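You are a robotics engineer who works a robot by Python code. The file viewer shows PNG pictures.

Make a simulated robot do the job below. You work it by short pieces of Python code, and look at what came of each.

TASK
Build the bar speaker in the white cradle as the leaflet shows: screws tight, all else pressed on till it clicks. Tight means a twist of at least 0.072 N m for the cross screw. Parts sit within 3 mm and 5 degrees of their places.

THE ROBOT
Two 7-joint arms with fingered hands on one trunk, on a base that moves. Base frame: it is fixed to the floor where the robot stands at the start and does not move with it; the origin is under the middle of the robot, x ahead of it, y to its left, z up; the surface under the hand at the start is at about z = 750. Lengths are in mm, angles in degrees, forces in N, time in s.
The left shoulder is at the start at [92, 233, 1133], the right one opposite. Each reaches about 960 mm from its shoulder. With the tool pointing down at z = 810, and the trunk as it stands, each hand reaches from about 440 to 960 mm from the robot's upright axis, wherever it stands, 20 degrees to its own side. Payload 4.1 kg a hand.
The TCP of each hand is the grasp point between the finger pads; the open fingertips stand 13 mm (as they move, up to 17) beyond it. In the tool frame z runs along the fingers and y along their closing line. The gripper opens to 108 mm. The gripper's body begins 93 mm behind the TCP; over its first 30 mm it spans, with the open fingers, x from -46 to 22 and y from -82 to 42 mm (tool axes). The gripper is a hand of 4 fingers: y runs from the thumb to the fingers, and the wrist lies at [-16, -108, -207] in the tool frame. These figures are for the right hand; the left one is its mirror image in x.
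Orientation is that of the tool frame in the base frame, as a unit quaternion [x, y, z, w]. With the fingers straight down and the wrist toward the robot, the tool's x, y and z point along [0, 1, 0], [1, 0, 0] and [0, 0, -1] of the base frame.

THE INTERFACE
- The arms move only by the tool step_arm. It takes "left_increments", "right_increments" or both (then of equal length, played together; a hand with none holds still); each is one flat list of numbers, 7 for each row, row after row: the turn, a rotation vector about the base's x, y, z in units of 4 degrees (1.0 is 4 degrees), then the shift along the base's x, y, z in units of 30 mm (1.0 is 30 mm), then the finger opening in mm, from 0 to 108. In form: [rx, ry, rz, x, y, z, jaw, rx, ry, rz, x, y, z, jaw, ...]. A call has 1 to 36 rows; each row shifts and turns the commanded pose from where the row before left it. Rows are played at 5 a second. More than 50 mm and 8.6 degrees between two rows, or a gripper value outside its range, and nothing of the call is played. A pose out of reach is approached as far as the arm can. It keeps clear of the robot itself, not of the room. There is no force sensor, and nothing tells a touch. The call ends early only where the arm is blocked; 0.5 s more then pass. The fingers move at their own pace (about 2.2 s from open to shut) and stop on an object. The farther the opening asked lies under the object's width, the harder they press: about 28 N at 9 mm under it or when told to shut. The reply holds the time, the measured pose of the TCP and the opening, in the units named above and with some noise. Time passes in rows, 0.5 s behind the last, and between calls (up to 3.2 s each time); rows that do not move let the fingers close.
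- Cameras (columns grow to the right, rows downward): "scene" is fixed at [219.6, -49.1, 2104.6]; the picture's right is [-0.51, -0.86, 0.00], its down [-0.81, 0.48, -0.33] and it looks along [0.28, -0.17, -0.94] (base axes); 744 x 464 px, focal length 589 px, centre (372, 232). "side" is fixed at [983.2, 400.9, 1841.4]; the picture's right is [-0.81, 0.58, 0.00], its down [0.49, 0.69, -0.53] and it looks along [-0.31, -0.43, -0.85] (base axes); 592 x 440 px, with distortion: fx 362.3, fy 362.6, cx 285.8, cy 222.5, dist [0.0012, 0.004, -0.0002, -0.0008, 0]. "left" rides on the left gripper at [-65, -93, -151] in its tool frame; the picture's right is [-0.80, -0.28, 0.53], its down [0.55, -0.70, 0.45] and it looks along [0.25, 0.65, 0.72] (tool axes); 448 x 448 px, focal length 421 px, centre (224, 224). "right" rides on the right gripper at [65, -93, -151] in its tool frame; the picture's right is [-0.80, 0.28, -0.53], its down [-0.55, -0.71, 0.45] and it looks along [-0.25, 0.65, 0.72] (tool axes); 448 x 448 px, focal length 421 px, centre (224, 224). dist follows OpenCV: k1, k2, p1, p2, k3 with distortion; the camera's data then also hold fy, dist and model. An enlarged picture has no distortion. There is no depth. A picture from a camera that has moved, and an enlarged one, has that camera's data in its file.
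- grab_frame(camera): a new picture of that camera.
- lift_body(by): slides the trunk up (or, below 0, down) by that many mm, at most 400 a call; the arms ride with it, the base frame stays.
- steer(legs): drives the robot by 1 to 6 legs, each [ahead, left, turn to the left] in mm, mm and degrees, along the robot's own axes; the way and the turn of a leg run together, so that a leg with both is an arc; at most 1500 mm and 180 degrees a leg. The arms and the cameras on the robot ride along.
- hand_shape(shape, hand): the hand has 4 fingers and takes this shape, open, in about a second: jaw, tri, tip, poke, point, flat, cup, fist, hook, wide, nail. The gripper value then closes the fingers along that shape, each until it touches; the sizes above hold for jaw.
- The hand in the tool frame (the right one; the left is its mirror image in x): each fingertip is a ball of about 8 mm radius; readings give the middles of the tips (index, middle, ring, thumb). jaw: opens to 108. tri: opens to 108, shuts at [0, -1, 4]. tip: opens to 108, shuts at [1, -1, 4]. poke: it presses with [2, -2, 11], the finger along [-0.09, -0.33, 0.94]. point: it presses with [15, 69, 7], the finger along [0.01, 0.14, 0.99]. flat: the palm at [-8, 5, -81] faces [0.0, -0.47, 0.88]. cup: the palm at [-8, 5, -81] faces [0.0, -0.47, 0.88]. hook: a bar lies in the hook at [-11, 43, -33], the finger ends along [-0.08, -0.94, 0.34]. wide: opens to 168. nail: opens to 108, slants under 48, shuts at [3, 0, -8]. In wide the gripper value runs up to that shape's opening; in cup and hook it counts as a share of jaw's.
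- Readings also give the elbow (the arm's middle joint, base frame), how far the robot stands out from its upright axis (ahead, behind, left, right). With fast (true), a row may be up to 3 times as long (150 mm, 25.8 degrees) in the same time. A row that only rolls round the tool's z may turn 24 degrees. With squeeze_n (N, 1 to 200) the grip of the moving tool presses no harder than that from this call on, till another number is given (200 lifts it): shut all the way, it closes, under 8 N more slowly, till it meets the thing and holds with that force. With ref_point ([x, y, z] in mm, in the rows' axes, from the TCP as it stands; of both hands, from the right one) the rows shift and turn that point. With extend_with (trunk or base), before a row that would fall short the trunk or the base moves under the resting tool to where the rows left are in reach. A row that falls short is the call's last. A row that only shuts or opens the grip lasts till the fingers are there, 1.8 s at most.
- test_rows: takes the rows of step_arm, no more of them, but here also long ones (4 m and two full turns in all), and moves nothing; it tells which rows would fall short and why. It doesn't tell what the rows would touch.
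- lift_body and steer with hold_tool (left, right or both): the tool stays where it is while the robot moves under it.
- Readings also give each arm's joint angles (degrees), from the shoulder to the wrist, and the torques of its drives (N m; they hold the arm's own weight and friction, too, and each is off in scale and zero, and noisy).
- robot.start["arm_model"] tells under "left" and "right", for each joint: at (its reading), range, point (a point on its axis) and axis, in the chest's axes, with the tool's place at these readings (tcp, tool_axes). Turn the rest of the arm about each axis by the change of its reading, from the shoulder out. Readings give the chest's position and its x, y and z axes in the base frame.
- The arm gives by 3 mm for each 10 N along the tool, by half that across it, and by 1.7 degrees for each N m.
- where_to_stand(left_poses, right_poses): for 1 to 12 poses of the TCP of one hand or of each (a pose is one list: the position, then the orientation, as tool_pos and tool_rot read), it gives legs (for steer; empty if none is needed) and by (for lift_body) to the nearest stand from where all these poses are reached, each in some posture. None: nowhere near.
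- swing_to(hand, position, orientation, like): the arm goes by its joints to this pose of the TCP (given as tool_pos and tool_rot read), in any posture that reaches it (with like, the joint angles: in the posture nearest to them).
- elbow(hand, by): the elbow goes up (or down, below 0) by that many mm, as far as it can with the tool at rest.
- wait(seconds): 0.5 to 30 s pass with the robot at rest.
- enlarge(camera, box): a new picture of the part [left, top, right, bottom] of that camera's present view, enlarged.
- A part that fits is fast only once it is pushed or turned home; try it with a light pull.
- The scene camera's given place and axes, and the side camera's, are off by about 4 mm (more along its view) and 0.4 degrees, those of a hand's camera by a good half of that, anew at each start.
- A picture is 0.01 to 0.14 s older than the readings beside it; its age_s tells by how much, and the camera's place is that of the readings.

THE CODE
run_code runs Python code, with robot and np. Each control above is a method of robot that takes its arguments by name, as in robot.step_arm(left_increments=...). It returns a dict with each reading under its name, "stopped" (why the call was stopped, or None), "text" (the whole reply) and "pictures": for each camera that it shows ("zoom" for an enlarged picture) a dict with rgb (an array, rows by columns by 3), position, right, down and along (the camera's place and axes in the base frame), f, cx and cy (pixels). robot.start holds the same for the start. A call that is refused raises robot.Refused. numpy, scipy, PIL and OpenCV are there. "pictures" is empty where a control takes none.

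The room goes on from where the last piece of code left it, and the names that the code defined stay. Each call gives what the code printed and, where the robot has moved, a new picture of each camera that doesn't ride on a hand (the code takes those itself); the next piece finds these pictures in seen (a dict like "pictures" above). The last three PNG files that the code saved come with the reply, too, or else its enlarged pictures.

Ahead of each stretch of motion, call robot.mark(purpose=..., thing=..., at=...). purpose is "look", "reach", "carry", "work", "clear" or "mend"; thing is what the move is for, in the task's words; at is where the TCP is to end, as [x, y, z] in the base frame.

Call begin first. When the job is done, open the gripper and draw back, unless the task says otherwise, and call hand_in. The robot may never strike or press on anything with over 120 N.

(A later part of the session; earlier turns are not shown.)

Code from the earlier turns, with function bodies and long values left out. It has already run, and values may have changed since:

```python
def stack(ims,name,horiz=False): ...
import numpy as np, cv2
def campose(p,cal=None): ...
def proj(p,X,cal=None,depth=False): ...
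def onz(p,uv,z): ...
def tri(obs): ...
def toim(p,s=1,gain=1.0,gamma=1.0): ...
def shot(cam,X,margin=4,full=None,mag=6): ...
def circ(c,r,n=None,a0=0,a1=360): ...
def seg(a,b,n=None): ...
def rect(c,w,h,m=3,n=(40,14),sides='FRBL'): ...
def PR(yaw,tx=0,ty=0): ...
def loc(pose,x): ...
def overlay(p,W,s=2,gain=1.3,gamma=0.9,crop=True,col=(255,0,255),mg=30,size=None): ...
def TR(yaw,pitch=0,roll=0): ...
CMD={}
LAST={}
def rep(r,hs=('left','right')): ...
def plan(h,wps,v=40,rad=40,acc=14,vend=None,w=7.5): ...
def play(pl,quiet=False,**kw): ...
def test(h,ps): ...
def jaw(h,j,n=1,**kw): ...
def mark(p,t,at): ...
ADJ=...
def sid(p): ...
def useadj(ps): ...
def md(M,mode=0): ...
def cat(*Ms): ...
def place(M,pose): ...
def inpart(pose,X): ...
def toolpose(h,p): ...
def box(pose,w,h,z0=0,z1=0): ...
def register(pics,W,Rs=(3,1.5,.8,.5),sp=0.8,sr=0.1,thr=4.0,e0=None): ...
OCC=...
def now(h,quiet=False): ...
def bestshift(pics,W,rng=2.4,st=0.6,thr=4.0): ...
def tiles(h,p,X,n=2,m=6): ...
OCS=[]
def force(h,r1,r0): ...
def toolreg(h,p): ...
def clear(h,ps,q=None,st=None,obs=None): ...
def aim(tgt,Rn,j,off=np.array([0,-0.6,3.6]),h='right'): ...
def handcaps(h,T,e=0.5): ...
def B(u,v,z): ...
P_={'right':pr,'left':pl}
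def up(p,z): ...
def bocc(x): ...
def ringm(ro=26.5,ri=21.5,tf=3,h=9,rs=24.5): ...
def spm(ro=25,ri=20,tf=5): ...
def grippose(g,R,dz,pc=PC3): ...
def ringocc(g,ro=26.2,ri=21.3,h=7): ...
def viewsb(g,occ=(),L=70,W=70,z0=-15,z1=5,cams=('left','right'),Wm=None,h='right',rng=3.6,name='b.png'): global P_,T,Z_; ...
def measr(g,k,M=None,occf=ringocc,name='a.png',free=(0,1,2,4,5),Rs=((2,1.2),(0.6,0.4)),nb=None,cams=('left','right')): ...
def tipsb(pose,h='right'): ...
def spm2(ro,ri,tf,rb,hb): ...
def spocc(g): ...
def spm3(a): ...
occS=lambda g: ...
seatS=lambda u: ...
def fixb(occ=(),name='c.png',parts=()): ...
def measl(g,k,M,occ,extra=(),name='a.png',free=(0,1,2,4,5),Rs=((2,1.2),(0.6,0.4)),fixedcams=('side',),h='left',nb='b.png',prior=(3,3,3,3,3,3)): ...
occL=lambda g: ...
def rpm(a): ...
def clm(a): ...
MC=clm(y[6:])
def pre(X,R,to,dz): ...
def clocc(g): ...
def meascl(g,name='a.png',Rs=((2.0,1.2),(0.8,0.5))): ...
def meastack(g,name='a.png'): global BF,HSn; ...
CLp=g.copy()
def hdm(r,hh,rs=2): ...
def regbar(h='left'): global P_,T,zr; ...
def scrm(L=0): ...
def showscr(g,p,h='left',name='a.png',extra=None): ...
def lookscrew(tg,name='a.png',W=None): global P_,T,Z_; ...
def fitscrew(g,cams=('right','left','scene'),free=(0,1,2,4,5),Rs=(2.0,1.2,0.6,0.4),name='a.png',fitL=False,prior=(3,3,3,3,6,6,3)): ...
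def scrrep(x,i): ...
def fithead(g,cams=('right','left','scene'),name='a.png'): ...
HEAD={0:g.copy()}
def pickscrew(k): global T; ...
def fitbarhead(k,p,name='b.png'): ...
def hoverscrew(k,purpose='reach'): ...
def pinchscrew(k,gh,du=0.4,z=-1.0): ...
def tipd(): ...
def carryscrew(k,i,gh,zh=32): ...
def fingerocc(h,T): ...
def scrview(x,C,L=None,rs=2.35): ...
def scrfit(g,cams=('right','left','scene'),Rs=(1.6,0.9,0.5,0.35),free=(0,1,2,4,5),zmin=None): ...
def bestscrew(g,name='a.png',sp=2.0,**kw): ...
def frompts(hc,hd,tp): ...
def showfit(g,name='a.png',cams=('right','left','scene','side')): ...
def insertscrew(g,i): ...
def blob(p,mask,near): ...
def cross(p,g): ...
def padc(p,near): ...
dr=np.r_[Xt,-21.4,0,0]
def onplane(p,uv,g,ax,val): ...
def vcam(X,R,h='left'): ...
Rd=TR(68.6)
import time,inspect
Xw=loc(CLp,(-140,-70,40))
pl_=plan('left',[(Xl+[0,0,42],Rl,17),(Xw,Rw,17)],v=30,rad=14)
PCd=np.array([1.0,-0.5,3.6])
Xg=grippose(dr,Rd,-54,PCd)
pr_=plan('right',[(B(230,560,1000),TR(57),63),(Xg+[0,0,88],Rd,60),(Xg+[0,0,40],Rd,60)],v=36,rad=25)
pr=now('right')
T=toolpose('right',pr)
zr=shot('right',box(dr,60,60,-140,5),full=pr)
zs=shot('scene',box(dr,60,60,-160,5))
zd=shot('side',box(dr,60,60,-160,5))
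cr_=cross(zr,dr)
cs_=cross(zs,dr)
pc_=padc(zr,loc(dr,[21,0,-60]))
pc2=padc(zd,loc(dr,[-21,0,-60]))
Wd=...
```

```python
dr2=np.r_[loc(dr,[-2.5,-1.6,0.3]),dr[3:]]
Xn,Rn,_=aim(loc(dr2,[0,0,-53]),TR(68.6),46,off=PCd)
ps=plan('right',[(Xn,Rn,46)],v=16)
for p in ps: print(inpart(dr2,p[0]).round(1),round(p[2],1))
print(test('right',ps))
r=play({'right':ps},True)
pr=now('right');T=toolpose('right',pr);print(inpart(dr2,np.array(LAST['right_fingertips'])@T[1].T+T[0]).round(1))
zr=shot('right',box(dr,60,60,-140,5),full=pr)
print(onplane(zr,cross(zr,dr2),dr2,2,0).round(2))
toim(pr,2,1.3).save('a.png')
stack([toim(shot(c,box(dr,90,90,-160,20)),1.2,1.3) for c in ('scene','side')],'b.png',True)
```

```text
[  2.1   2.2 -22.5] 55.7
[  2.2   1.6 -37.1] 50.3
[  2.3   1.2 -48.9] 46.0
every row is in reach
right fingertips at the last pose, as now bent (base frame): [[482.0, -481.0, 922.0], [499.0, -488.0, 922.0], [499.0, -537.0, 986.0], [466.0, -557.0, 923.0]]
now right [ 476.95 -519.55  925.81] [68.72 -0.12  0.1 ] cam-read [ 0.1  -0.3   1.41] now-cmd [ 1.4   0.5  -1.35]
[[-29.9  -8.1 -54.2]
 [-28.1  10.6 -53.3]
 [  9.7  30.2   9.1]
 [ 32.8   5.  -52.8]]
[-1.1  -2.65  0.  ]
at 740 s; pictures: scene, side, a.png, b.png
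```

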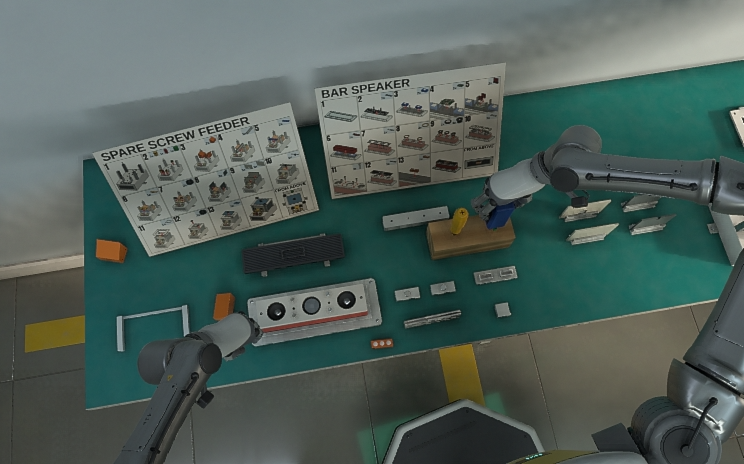

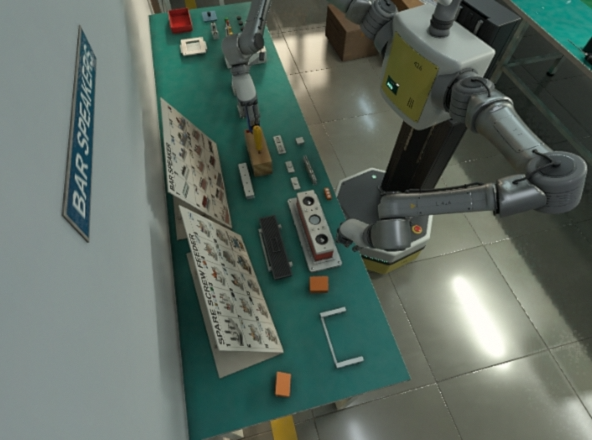

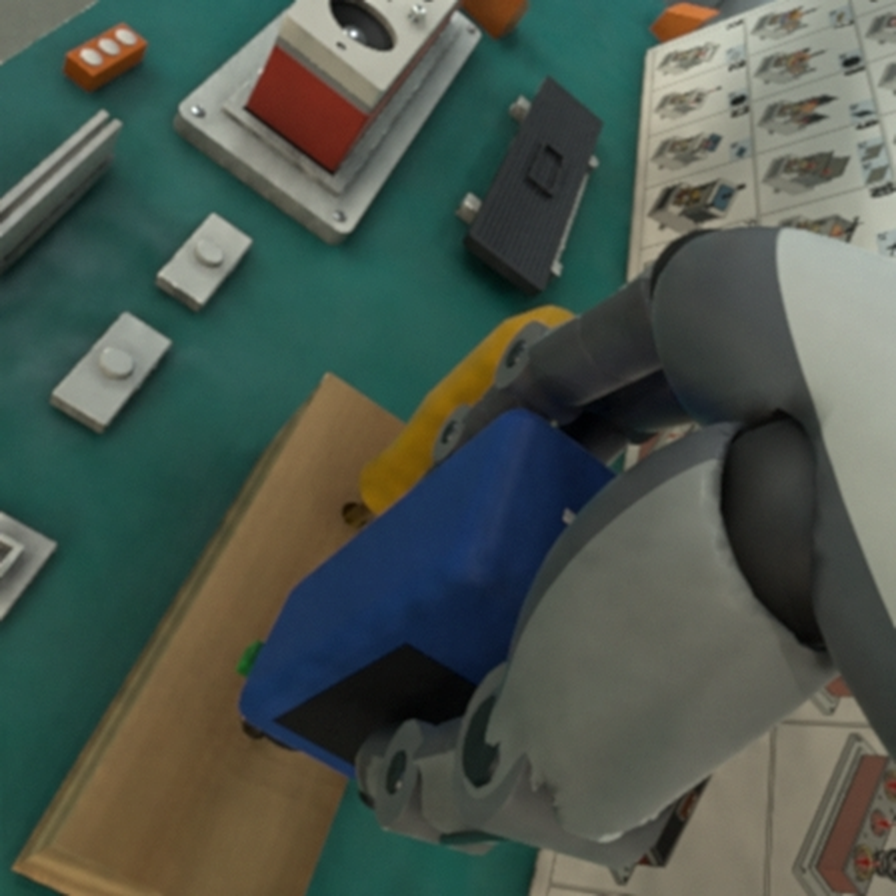

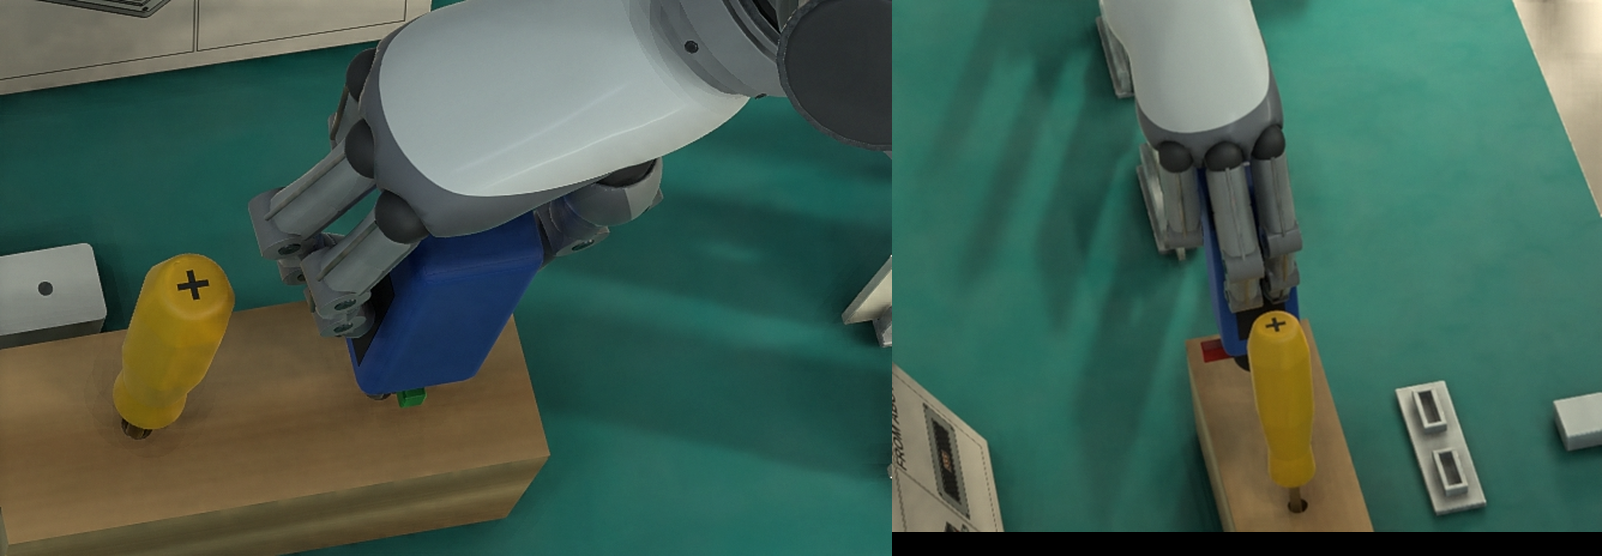

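```python
zr=shot('right',box(dr,60,60,-140,5),full=pr)
pc_=padc(zr,loc(dr2,[20,-5,-60]));print(onplane(zr,pc_,dr2,0,20).round(1))
print(inpart(dr2,T[0]),inpart(dr2,campose(zr)[0]))
print(LAST['right_fingertips'])
```

```text
[[ 20.    5.5 -30.6]
 [ 20.  -11.2 -31.8]
 [ 20.  -11.  -95.2]
 [ 20.   12.4 -96.5]
 [ 20.    7.5 -83.8]
 [ 20.   10.3 -87.4]
 [ 20.    9.2 -78.4]
 [ 20.   12.  -79.9]
 [ 20.    5.9 -59.4]
 [ 20.   10.5 -55. ]
 [ 20.   13.  -60.7]
 [ 20.   13.1 -51.9]
 [ 20.   11.1 -51. ]
 [ 20.   10.7 -43. ]]
[  1.43   2.42 -49.53] [ 94.65 -63.33 102.04]
[[10.4, 31.4, 4.8], [-8.3, 29.5, 3.8], [-27.6, -8.2, -58.7], [-2.5, -31.4, 3.2]]
at 740 s; pictures: 5318_zoom.png
```

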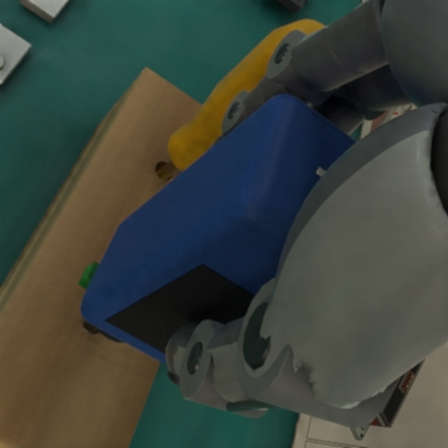

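```python
r0=dict(LAST)
r=jaw('right',0,1,squeeze_n=200)
rep(r,('right',))
pr=now('right');T=toolpose('right',pr);print(inpart(dr2,np.array(LAST['right_fingertips'])@T[1].T+T[0]).round(1),LAST['right_fingertips'])
zr=shot('right',box(dr,60,60,-140,5),full=pr)
pc_=padc(zr,loc(dr2,[20,-5,-60]));print(onplane(zr,pc_,dr2,0,20).round(1)[:5])
print(force('right',LAST,r0))
HOME_DR=(CMD['right'][0].copy(),CMD['right'][1].copy(),T[0].copy(),T[1].copy())
toim(pr,2,1.3).save('a.png')
stack([toim(shot(c,box(dr,90,90,-160,20)),1.2,1.3) for c in ('scene','side')],'b.png',True)
```

```text
right t 740.8 pos [ 477.  -519.6  924.9] ypr [68.68 -0.09  0.13] err [ 1.45  0.45 -2.25] w 32.3
   tips [[9.7, 25.2, 3.7], [-9.6, 26.2, 3.9], [-26.7, -7.0, -66.0], [-1.8, -26.1, 3.2]] q [101.1, 73.9, -107.0, 110.5, 132.7, -36.9, -46.6] chest 1134.2
right t 740.8 pos [ 477.  -519.6  924.9] ypr [68.68 -0.09  0.13] err [ 1.45  0.45 -2.25] w 32.3
   tips [[9.7, 25.2, 3.7], [-9.6, 26.2, 3.9], [-26.7, -7.0, -66.0], [-1.8, -26.1, 3.2]] q [101.1, 73.9, -107.0, 110.5, 132.7, -36.9, -46.6] chest 1134.2
now right [ 477.03 -519.72  925.58] [68.71 -0.1   0.15] cam-read [ 0.06 -0.23  1.37] now-cmd [ 1.48  0.34 -1.57]
[[-23.7  -7.2 -53.4]
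 [-24.7  12.1 -53.6]
 [  8.6  29.4  16.1]
 [ 27.6   4.4 -53. ]] [[9.7, 25.2, 3.7], [-9.6, 26.2, 3.9], [-26.7, -7.0, -66.0], [-1.8, -26.1, 3.2]]
[[ 20.    4.5 -30.2]
 [ 20.    5.4 -33.8]
 [ 20.  -10.3 -35.5]
 [ 20.  -10.4 -97.7]
 [ 20.   20.7 -97.9]]
[0.24 0.01 1.32]
at 741 s; pictures: scene, side, a.png, b.png
```

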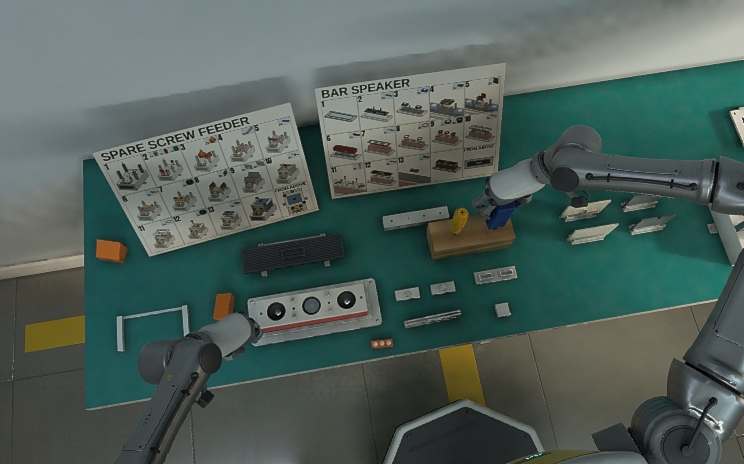

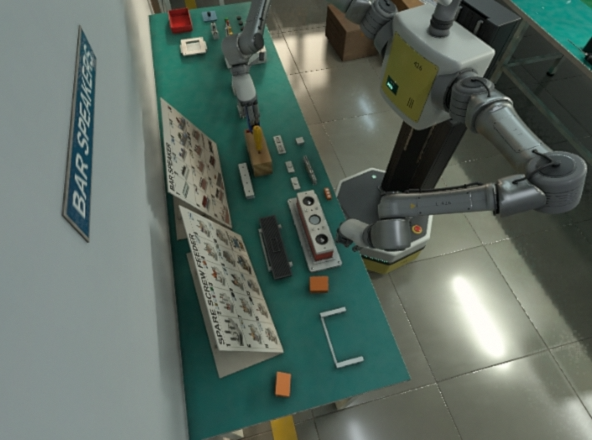

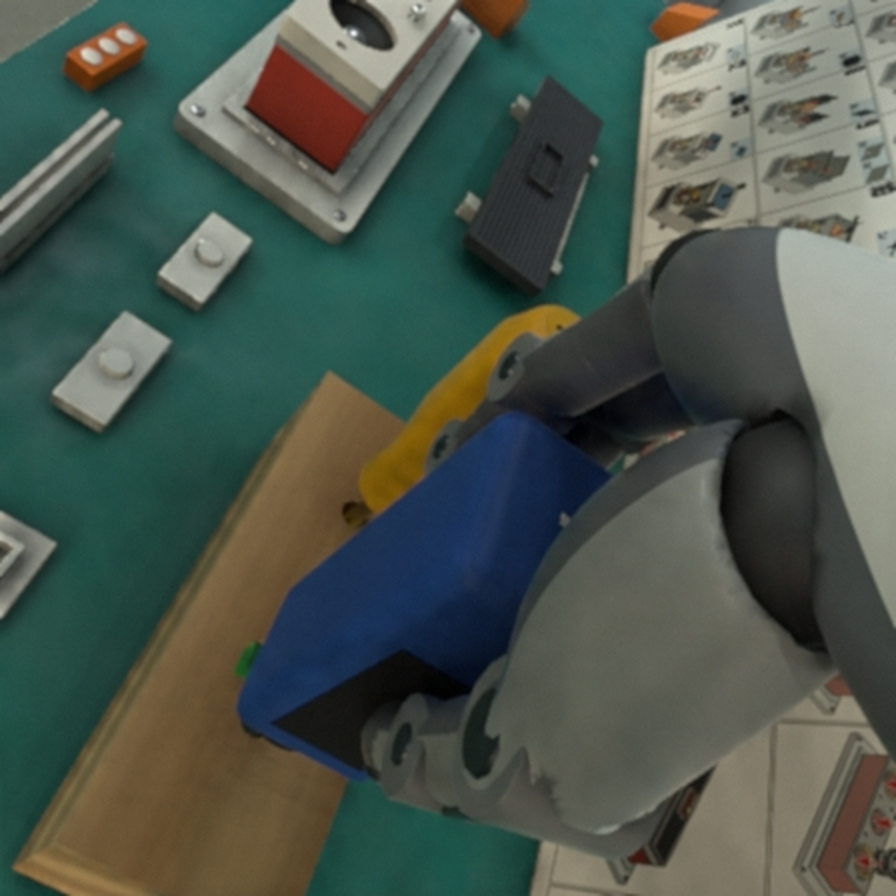

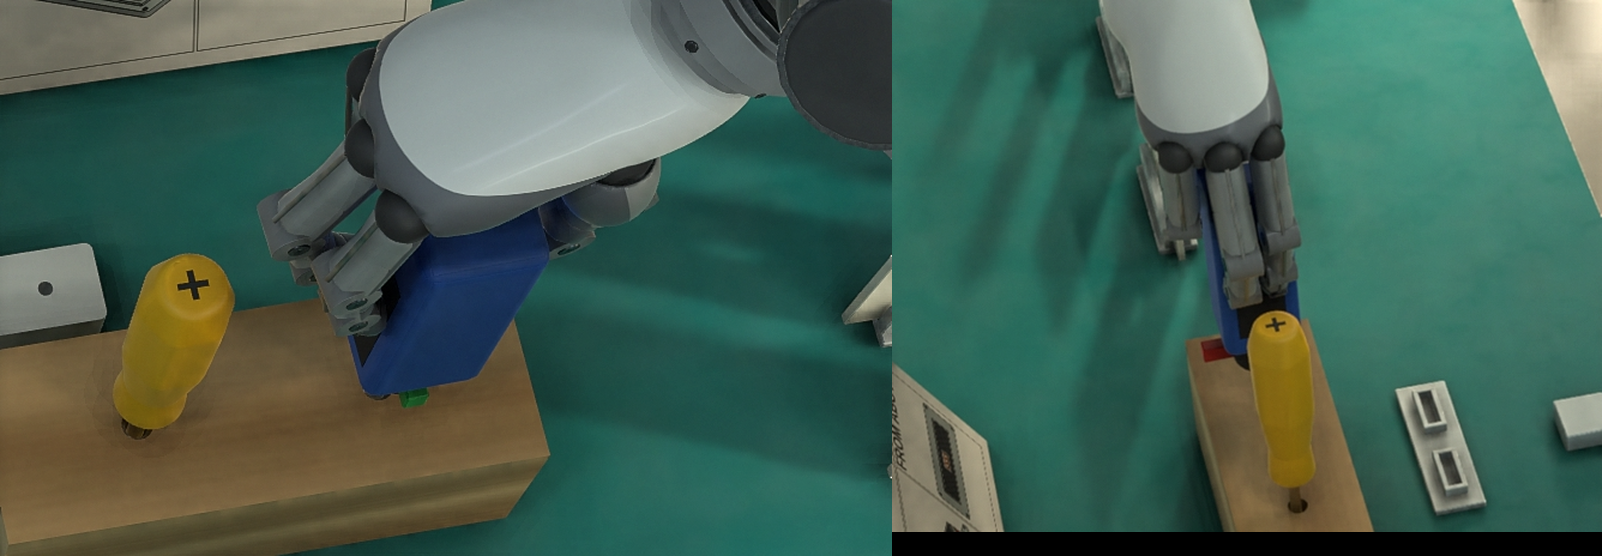

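```python
X0,R0,_=CMD['right'];r0=dict(LAST)
ps=plan('right',[(X0+[0,0,78],R0,0)],v=18)
t=test('right',ps);print(t)
mark('carry','power screwdriver',X0+[0,0,78])
r=play({'right':ps},True)
pr=now('right');T=toolpose('right',pr);print(LAST['right_fingertips'],force('right',LAST,r0))
toim(pr,2,1.3).save('a.png')
stack([toim(shot(c,box(dr,90,90,-190,50)),1.2,1.3) for c in ('scene','side')],'b.png',True)
```

```text
every row is in reach
right fingertips at the last pose, as now bent (base frame): [[476.0, -493.0, 1000.0], [495.0, -499.0, 1000.0], [499.0, -537.0, 1070.0], [469.0, -545.0, 1001.0]]
now right [ 475.69 -519.24 1003.77] [68.8  -0.15  0.09] cam-read [0.58 1.11 0.13] now-cmd [ 0.14  0.81 -1.39]
[[10.1, 25.2, 5.3], [-9.6, 26.2, 3.9], [-27.4, -3.6, -70.8], [-1.8, -26.1, 3.2]] [-0.43  0.43  1.65]
at 742 s; pictures: scene, side, a.png, b.png
```

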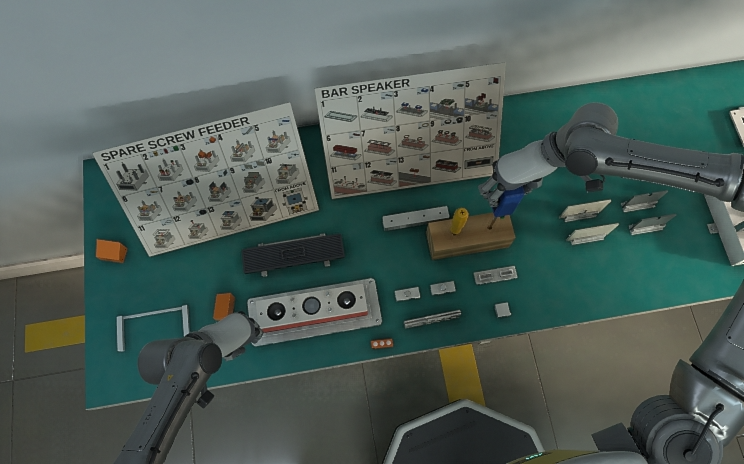

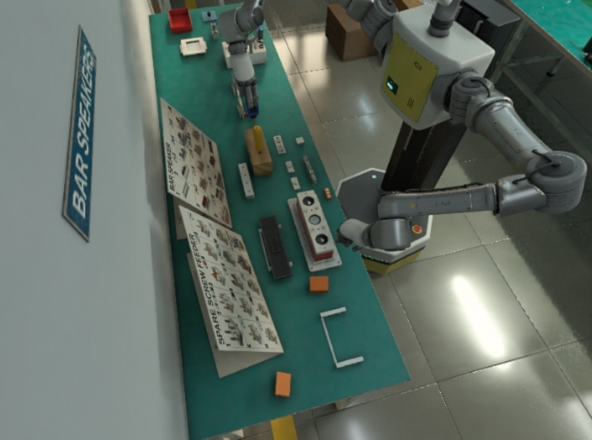

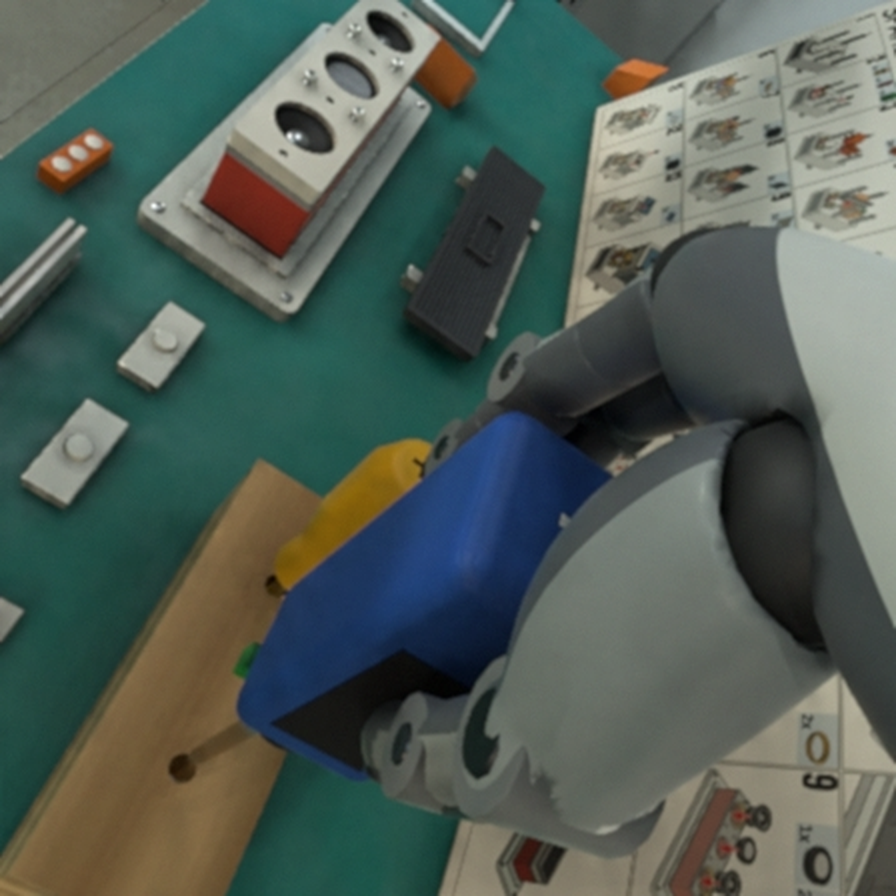

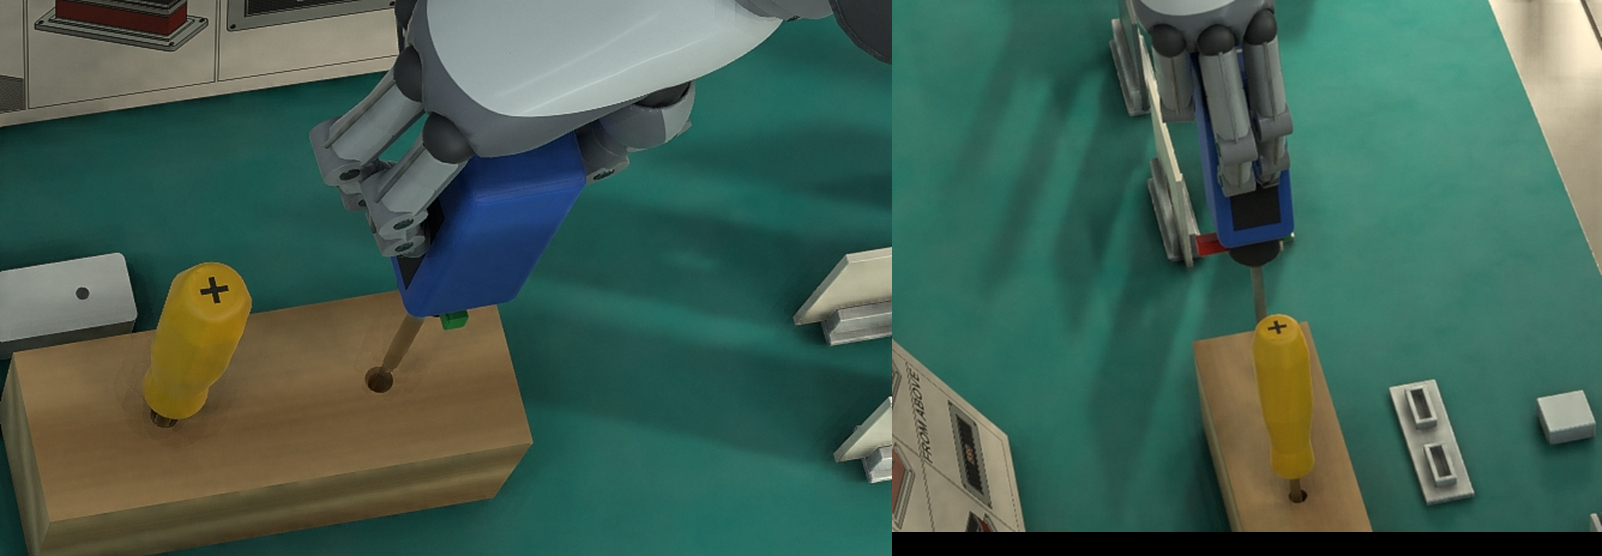

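```python
Hh=np.r_[dr2[:2],818,dr2[3:]]
zr=shot('right',box(Hh,24,24,-2,45),full=pr);zs=shot('scene',box(Hh,24,24,-2,45))
print(zr['rgb'].shape,zs['rgb'].shape,zr['f'],zs['f'])
stack([toim(zr,2,1.5),toim(zs,1.93,1.5)],'a.png',True)
```

```text
(448, 448, 3) (464, 744, 3) 2516.5 3531.9
at 742 s; pictures: none, as the robot has not moved
```

```python
stack([toim(zr,2,1.5),toim(zs,2,1.5).crop((300,0,1200,896))],'t1.png',True)
```

```text
at 742 s; pictures: t1.png
```

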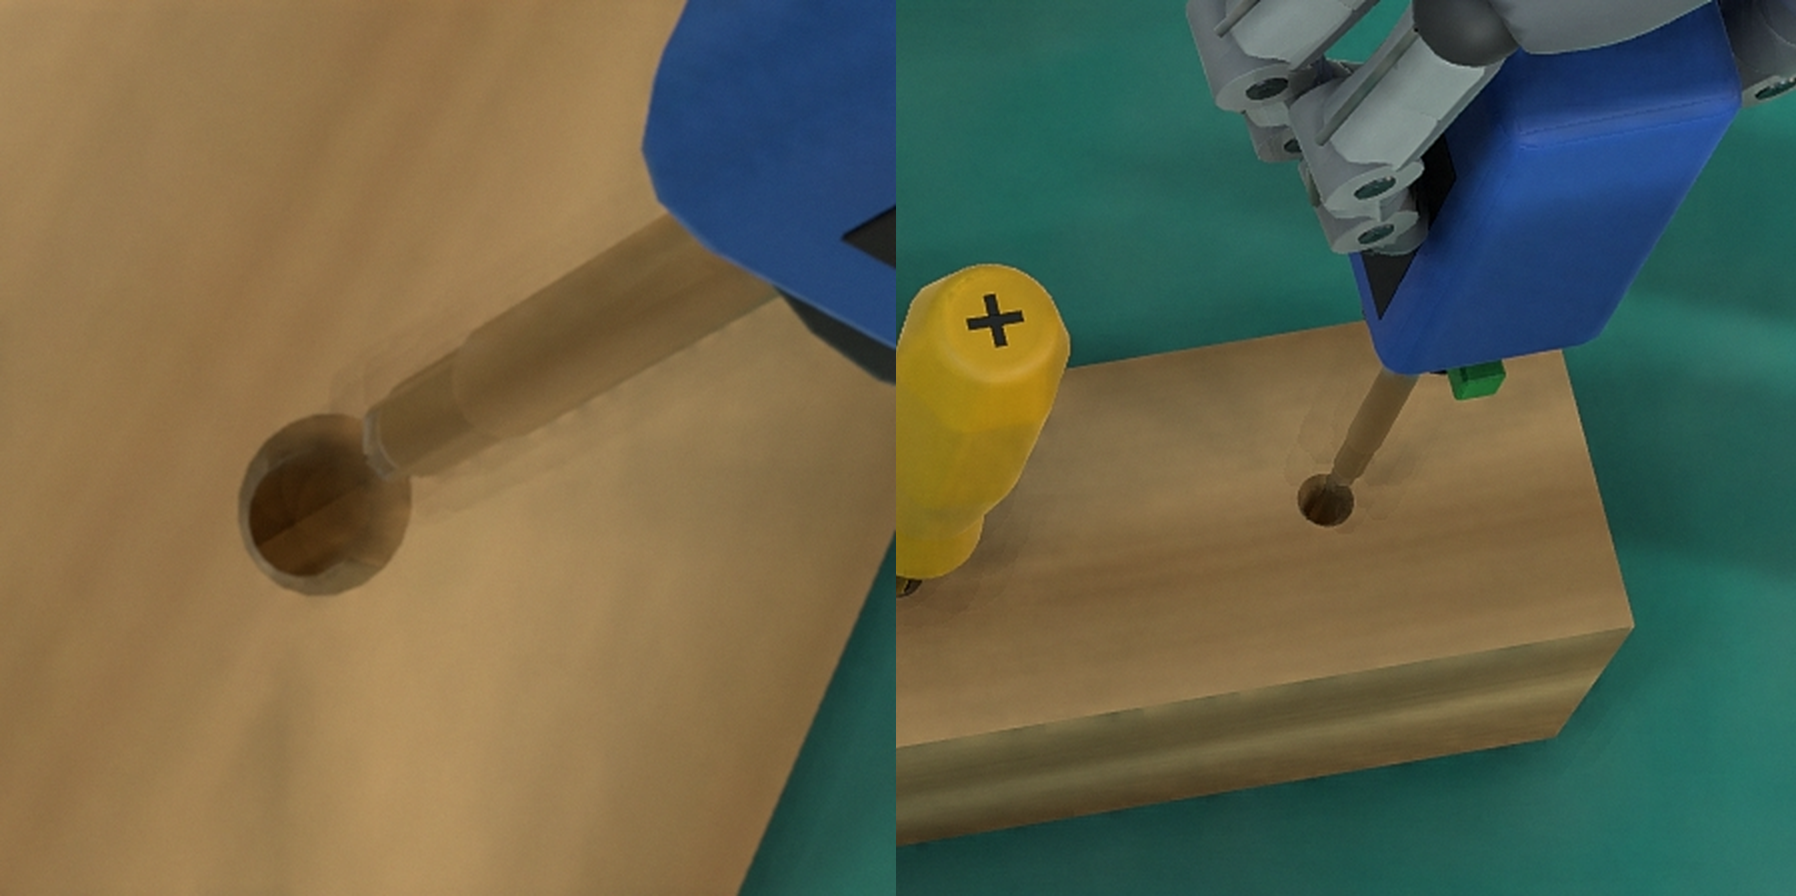

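```python
h_,e1=tri([(zr,np.array([325,504])/2),(zs,np.array([1326-596,500])/2)]);t_,e2=tri([(zr,np.array([396,441])/2),(zs,np.array([1339-596,480])/2)])
print(h_,e1,t_,e2,t_-h_)
print('hole on 818',onz(zr,np.array([325,504])/2,818),onz(zs,np.array([1326-596,500])/2,818))
print('tip in tool',T[1].T@(t_-T[0]),'hole in tool',T[1].T@(h_-T[0]))
print('dist',np.linalg.norm(t_-campose(zr)[0]),'mm/px2',np.linalg.norm(t_-campose(zr)[0])/zr['f']/2)
DRH=dict(hole=h_.copy(),T=(T[0].copy(),T[1].copy()),cmd=(CMD['right'][0].copy(),CMD['right'][1].copy()),pic=zr)
```

```text
[ 473.81 -517.43  823.14] [0.29 0.29] [ 473.12 -516.43  838.2 ] [0.04 0.04] [-0.69  1.01 15.07]
hole on 818 [ 474.94 -516.41  818.  ] [ 475.13 -519.38  818.  ]
tip in tool [  3.14   0.57 165.64] hole in tool [  2.1   -0.17 180.7 ]
dist 336.66739167097643 mm/px2 0.06689199119232593
at 742 s; pictures: none, as the robot has not moved
```

```python
TIP=np.array([2.5,0.3,168.5])
def bu(X): return np.r_[np.array(X[:2])@PR(-21.38)[:2,:2],X[2]]
print(bu(CMD['right'][0]),bu(B(311,633,0)),B(311,633,0))
for yw in (30,45,60):
    Rs_=TR(yw);tg=HEAD[1][:3]+[0,0,14];Xs=tg-Rs_@TIP
    ps=plan('right',[(B(300,570,1008),TR(64),0),(B(60,520,1030),TR((yw*2+64)/3),0),(Xs+[0,0,12],Rs_,0),(Xs,Rs_,0)],v=34,rad=30)
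    print(yw,len(ps),test('right',ps));clear('right',ps)
for p in ps: print(bu(p[0]+p[1]@TIP).round(1))
```

```text
[ 310.9   632.41 1005.15] [311.09 632.96   0.  ] [ 475.99 -520.43    0.  ]
30 15 every row is in reach
right fingertips at the last pose, as now bent (base frame): [[514.0, -86.0, 1014.0], [525.0, -102.0, 1015.0], [508.0, -132.0, 1090.0], [476.0, -122.0, 1016.0]]
clear {'yellow': (63, 5, 0), 'blue': (11, 5, 0), 'leaf1': (279, 5, 14), 'leaf2': (184, 5, 0)} q [105.  29. -85. 113.  65. -62.  78.] err 0.0 margin 31 elbow [ 347. -510. 1270.]
45 15 every row is in reach
right fingertips at the last pose, as now bent (base frame): [[509.0, -82.0, 1014.0], [523.0, -95.0, 1015.0], [514.0, -129.0, 1090.0], [481.0, -127.0, 1016.0]]
clear {'yellow': (63, 5, 0), 'blue': (11, 5, 0), 'leaf1': (278, 5, 14), 'leaf2': (184, 5, 0)} q [103.  31. -84. 111.  71. -53.  59.] err 0.0 margin 33 elbow [ 346. -526. 1265.]
60 15 every row is in reach
right fingertips at the last pose, as now bent (base frame): [[503.0, -80.0, 1014.0], [520.0, -89.0, 1015.0], [520.0, -124.0, 1090.0], [487.0, -130.0, 1016.0]]
clear {'yellow': (63, 5, 0), 'blue': (11, 5, 0), 'leaf1': (277, 5, 14), 'leaf2': (184, 5, 0)} q [102.  31. -83. 108.  82. -47.  37.] err 0.0 margin 36 elbow [ 345. -532. 1262.]
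[308.5 616.4 837.3]
[302.9 589.1 838.6]
[280.9 564.7 841.2]
[248.2 556.8 844.2]
[215.1 549.9 847.2]
[182.1 543.1 850.3]
[149.1 536.2 853.3]
[116.1 529.3 856.3]
[ 83.  522.5 859.3]
[ 49.7 516.6 861.4]
[ 16.2 512.2 862.2]
[-17.4 508.  862.7]
[-51.  503.8 863.2]
[-78.6 500.4 863.5]
[-82.8 499.9 851.7]
at 742 s; pictures: scene, side
```

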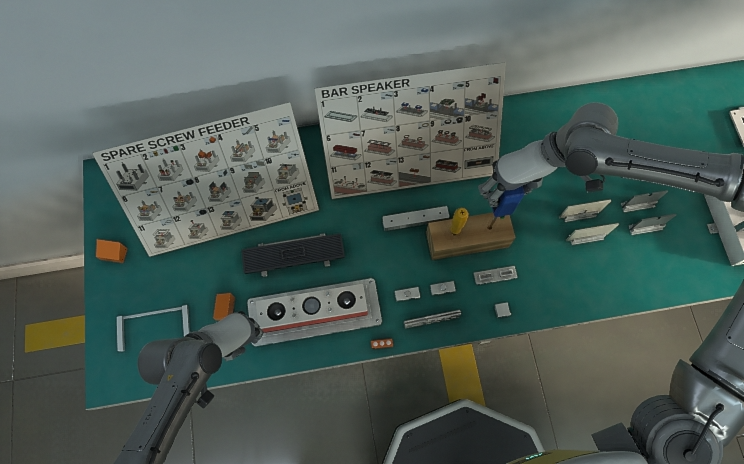

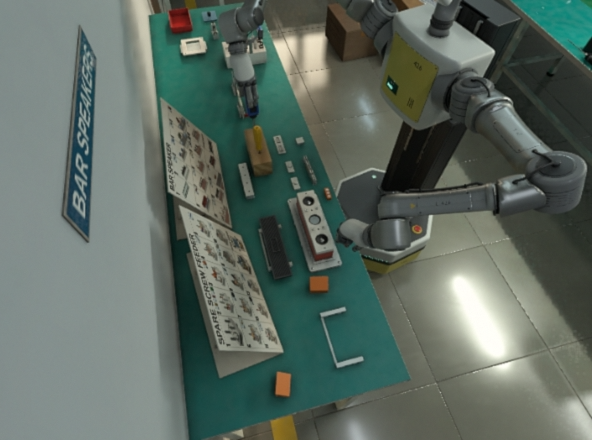

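```python
Rs_=TR(55);tg=HEAD[1][:3]+[0,0,12];Xs=tg-Rs_@TIP
ps=plan('right',[(B(300,570,1008),TR(66),0),(B(60,520,1030),TR(59),0),(Xs+[0,0,12],Rs_,0),(Xs,Rs_,0)],v=32,rad=30)
t=test('right',ps);print(t)
assert 'every row is in reach' in str(t)
mark('carry','power screwdriver',Xs)
r=play({'right':ps},True)
def lookbit(i,name='a.png'):
    global P_,T,TL,Z_
    P_={c:now(c,True) for c in ('right','left')};TL=toolpose('left',P_['left']);T=toolpose('right',P_['right']);Z_={}
    Wm=place(MC,CLp);X=box(CLp,245,66,-12,2)
    for c in ('right','left'):
        Z_[c]=tiles(c,P_[c],X,3);pics=Z_[c]+[P_[c]];tip=T[0]+T[1]@TIP
        OCS[:]=handcaps('left',TL,1)+handcaps('right',T,1)+[(tip,tip-T[1][:,2]*90,6),(tip-T[1][:,2]*105,tip-T[1][:,2]*200,27)];OCC[:]=[]
        e=register(pics,Wm,e0=bestshift(pics,Wm,rng=3.6,st=0.6),Rs=(1.0,0.6,0.4),sp=1.5);ADJ[sid(pics[0])]=e;useadj(pics)
    T=toolreg('right',P_['right']);OCS[:]=[];tg=HEAD[i]
    bx=box(np.r_[tg[:2],CLp[2],tg[3:]],16,16,-2,34);Z_['s']={}
    for c in ('right','left','scene','side'):
        q=shot(c,bx,full=P_.get(c));useadj([q]) if c in P_ else None;Z_['s'][c]=q
    print('tip vs head',inpart(tg,T[0]+T[1]@TIP).round(2))
lookbit(1)
stack([toim(P_['right'],2,1.3),toim(P_['left'],2,1.3)],'a.png',True)
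stack([toim(Z_['s'][c],2,1.3) for c in ('right','left')],'b.png',True)
stack([toim(Z_['s'][c],1.3,1.3) for c in ('scene','side')],'c.png',True)
```

```text
every row is in reach
right fingertips at the last pose, as now bent (base frame): [[505.0, -80.0, 1012.0], [521.0, -91.0, 1013.0], [518.0, -125.0, 1088.0], [485.0, -129.0, 1014.0]]
reg [-0.04 -0.    0.   -0.11 -2.4   0.59] 242 / 250
reg [ 0.01 -0.01 -0.01 -0.07 -0.1   0.3 ] 279 / 283
tip vs head [-0.52  1.18 11.02]
at 746 s; pictures: scene, side, a.png, b.png, c.png
```

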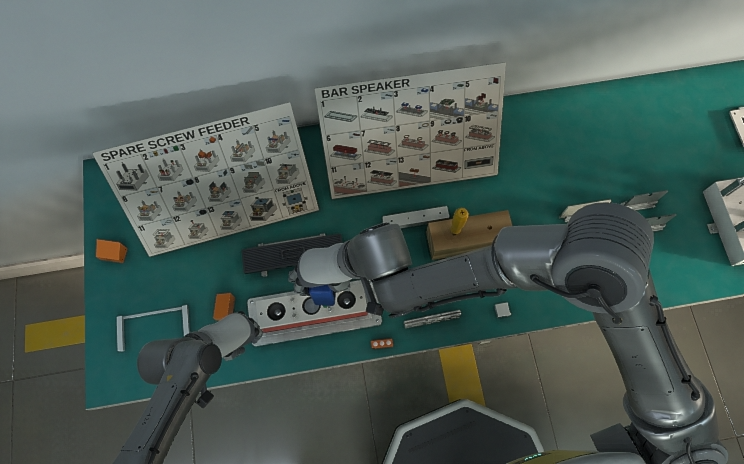

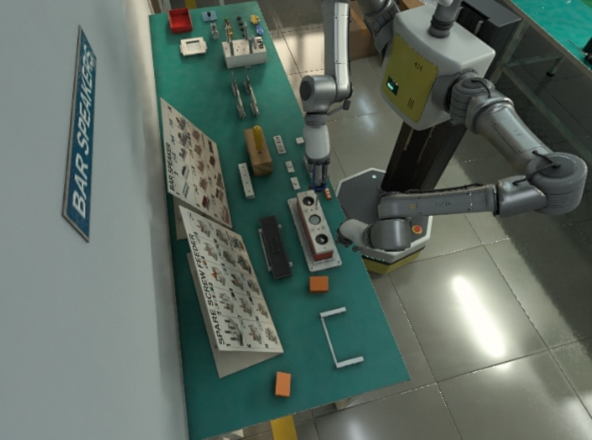

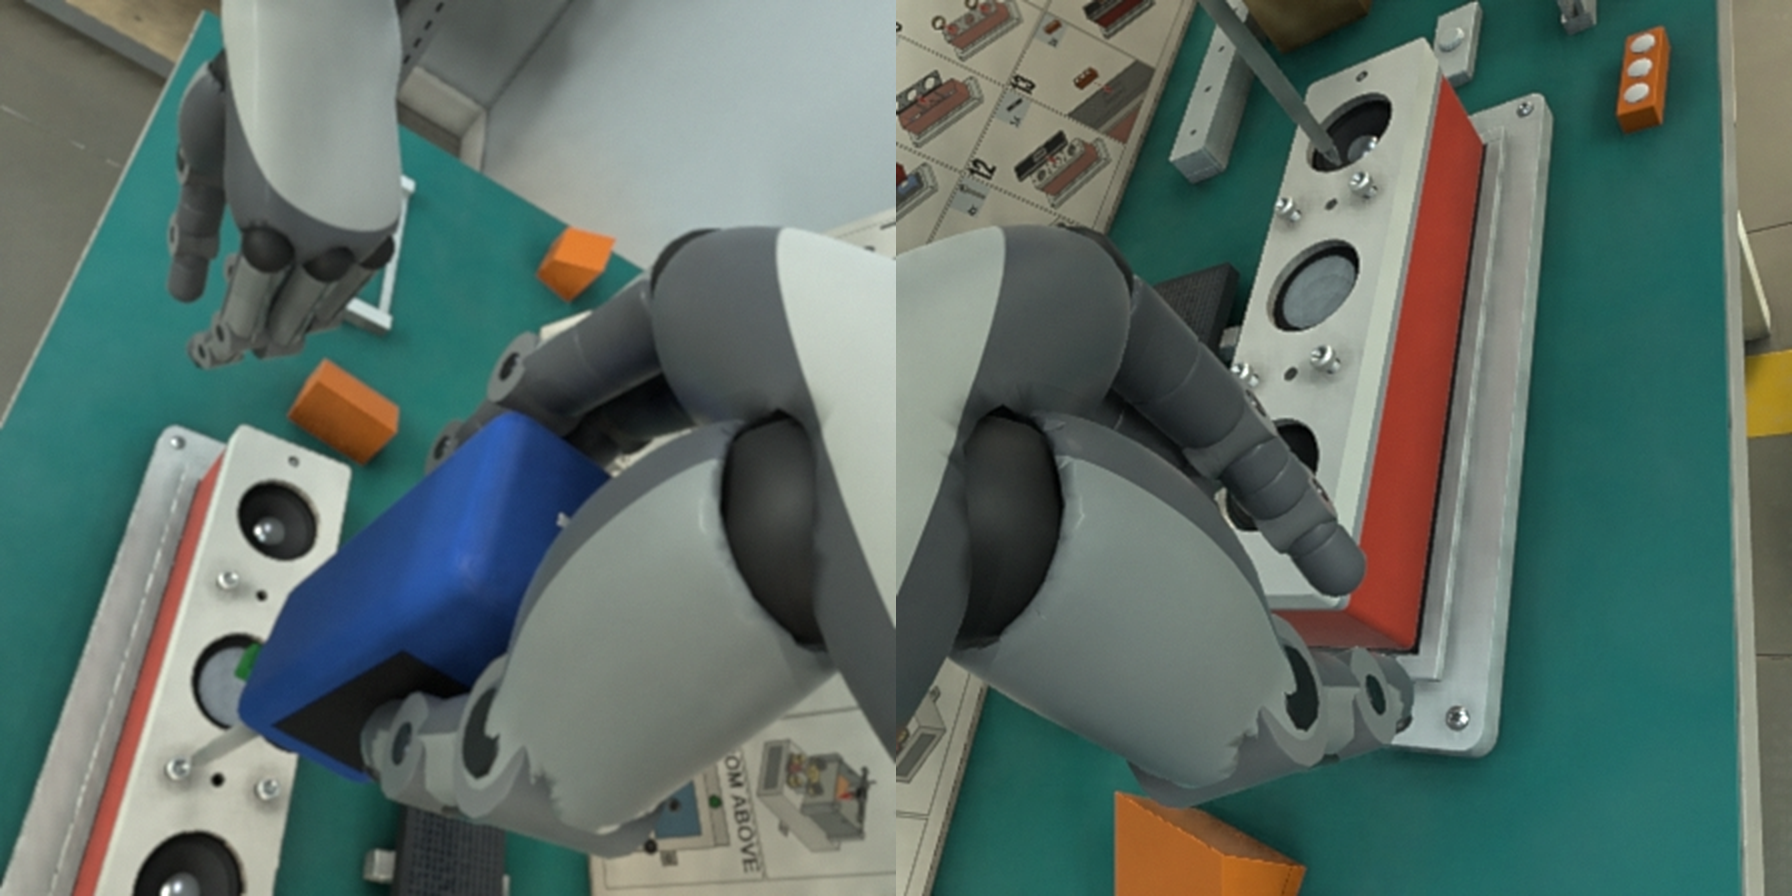

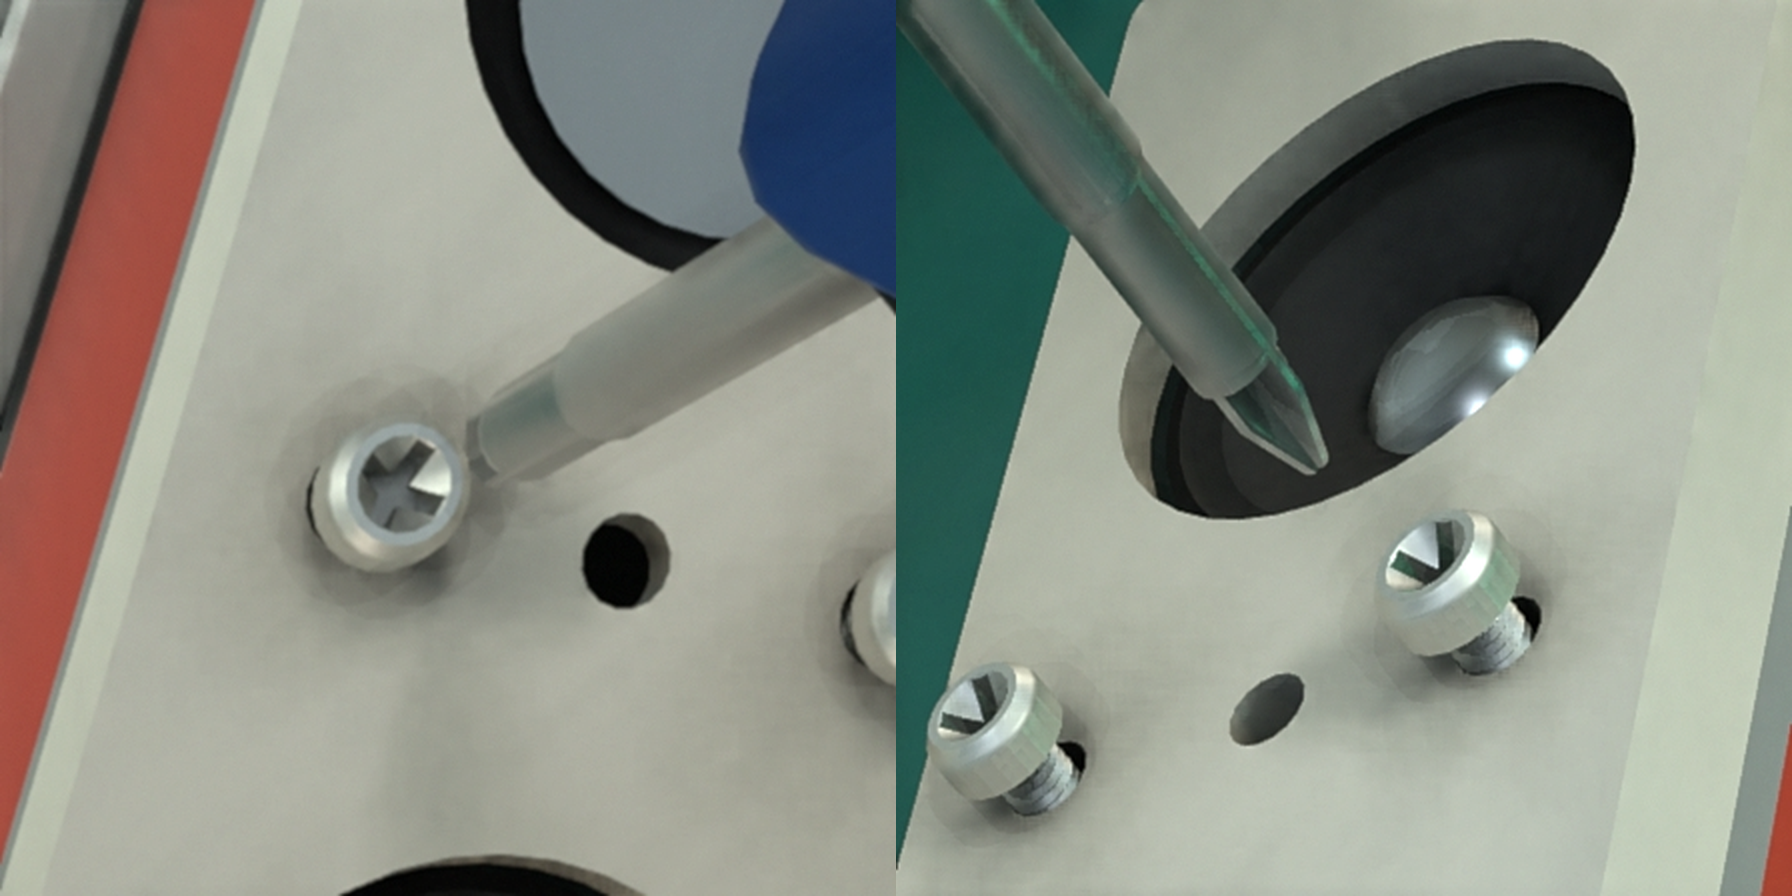

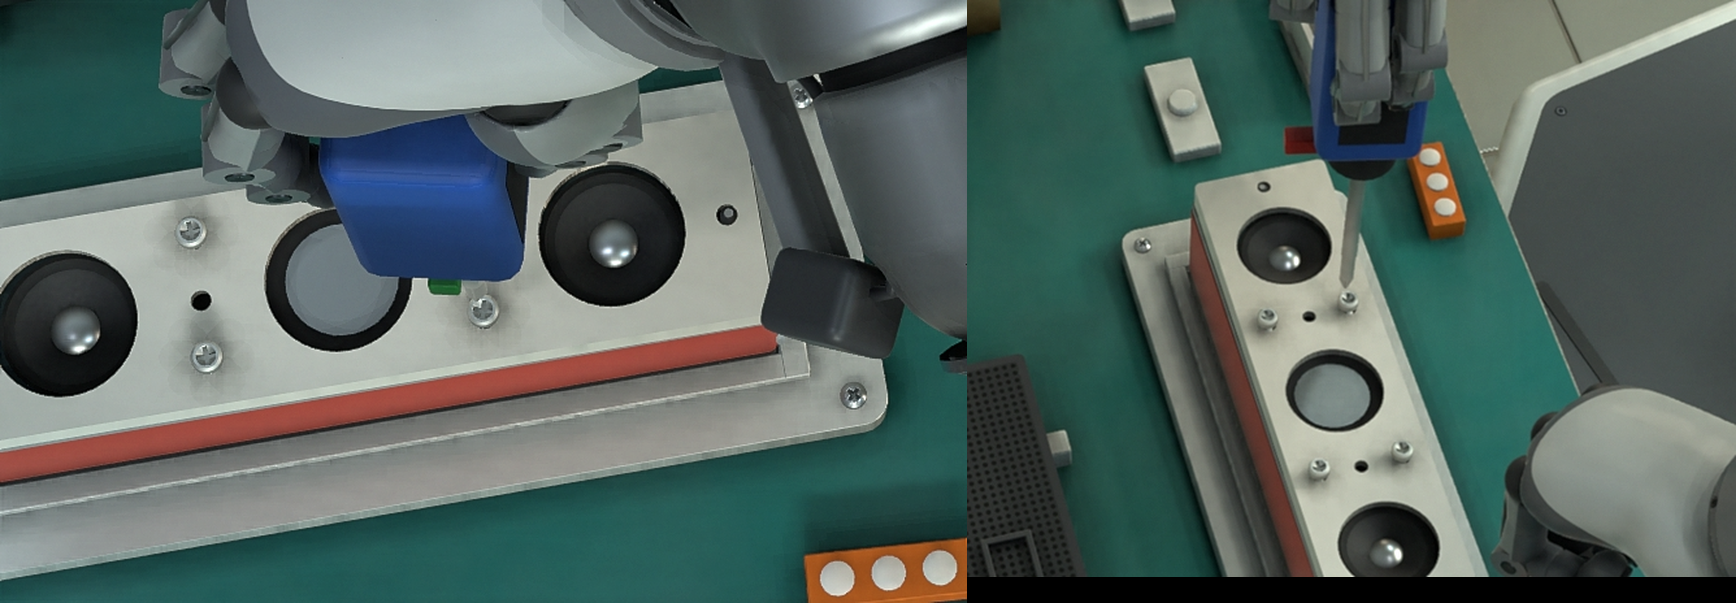

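```python
BITR=[3.2,3.7,9.0,21.0]
def bitview(x,C,top=85):
    R=PR(*x[3:6]);c=R.T@(C-x[:3]);d=c[:2]/np.linalg.norm(c[:2]);n=np.array([-d[1],d[0],0]);a0=np.degrees(np.arctan2(d[1],d[0]));o=[]
    r1,r2,z1,z2=BITR if len(x)==6 else x[6:10]
    for sg in(1,-1):
        o.append(md(seg(sg*r1*n+[0,0,z1+1.5],sg*r1*n+[0,0,z2-4],10),0));o.append(md(seg(sg*r2*n+[0,0,z2+2],sg*r2*n+[0,0,top],40),0))
    o.append(md(circ((0,0,z1),r1,12,a0-75,a0+85),0));o.append(md(circ((0,0,z2),r2,12,a0-75,a0+85),0))
    return place(np.vstack(o),x[:6])
zl,zr=Z_['s']['left'],Z_['s']['right']
tp,e=tri([(zl,np.array([1243-896,365])/2),(zr,np.array([520,434])/2)]);print(inpart(HEAD[1],tp),e)
zl2=shot('left',box(np.r_[HEAD[1][:3],HEAD[1][3:]],14,14,40,95),full=P_['left']);useadj([zl2])
# tip along the vertical through tp
zz=np.linspace(-15,0,151);d_=[np.linalg.norm(proj(zl,tp+[0,0,z])-np.array([1320-896,468])/2) for z in zz];print(zz[np.argmin(d_)],min(d_))
g=np.r_[tp+[0,0,zz[np.argmin(d_)]],-21.4,0,0,3.2,3.7,-zz[np.argmin(d_)],21]
vs=[[zl,zl2],zr]
OCS[:]=[];OCC[:]=[]
stack([overlay(v,bitview(g,campose(v)[0]),s=1.3,crop=False) for v in (zl,zl2,zr)],'a.png',True)
```

```text
[-0.21  1.77 18.04] [0.18 0.18]
-8.8 2.4834698007300715
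at 746 s; pictures: a.png
```

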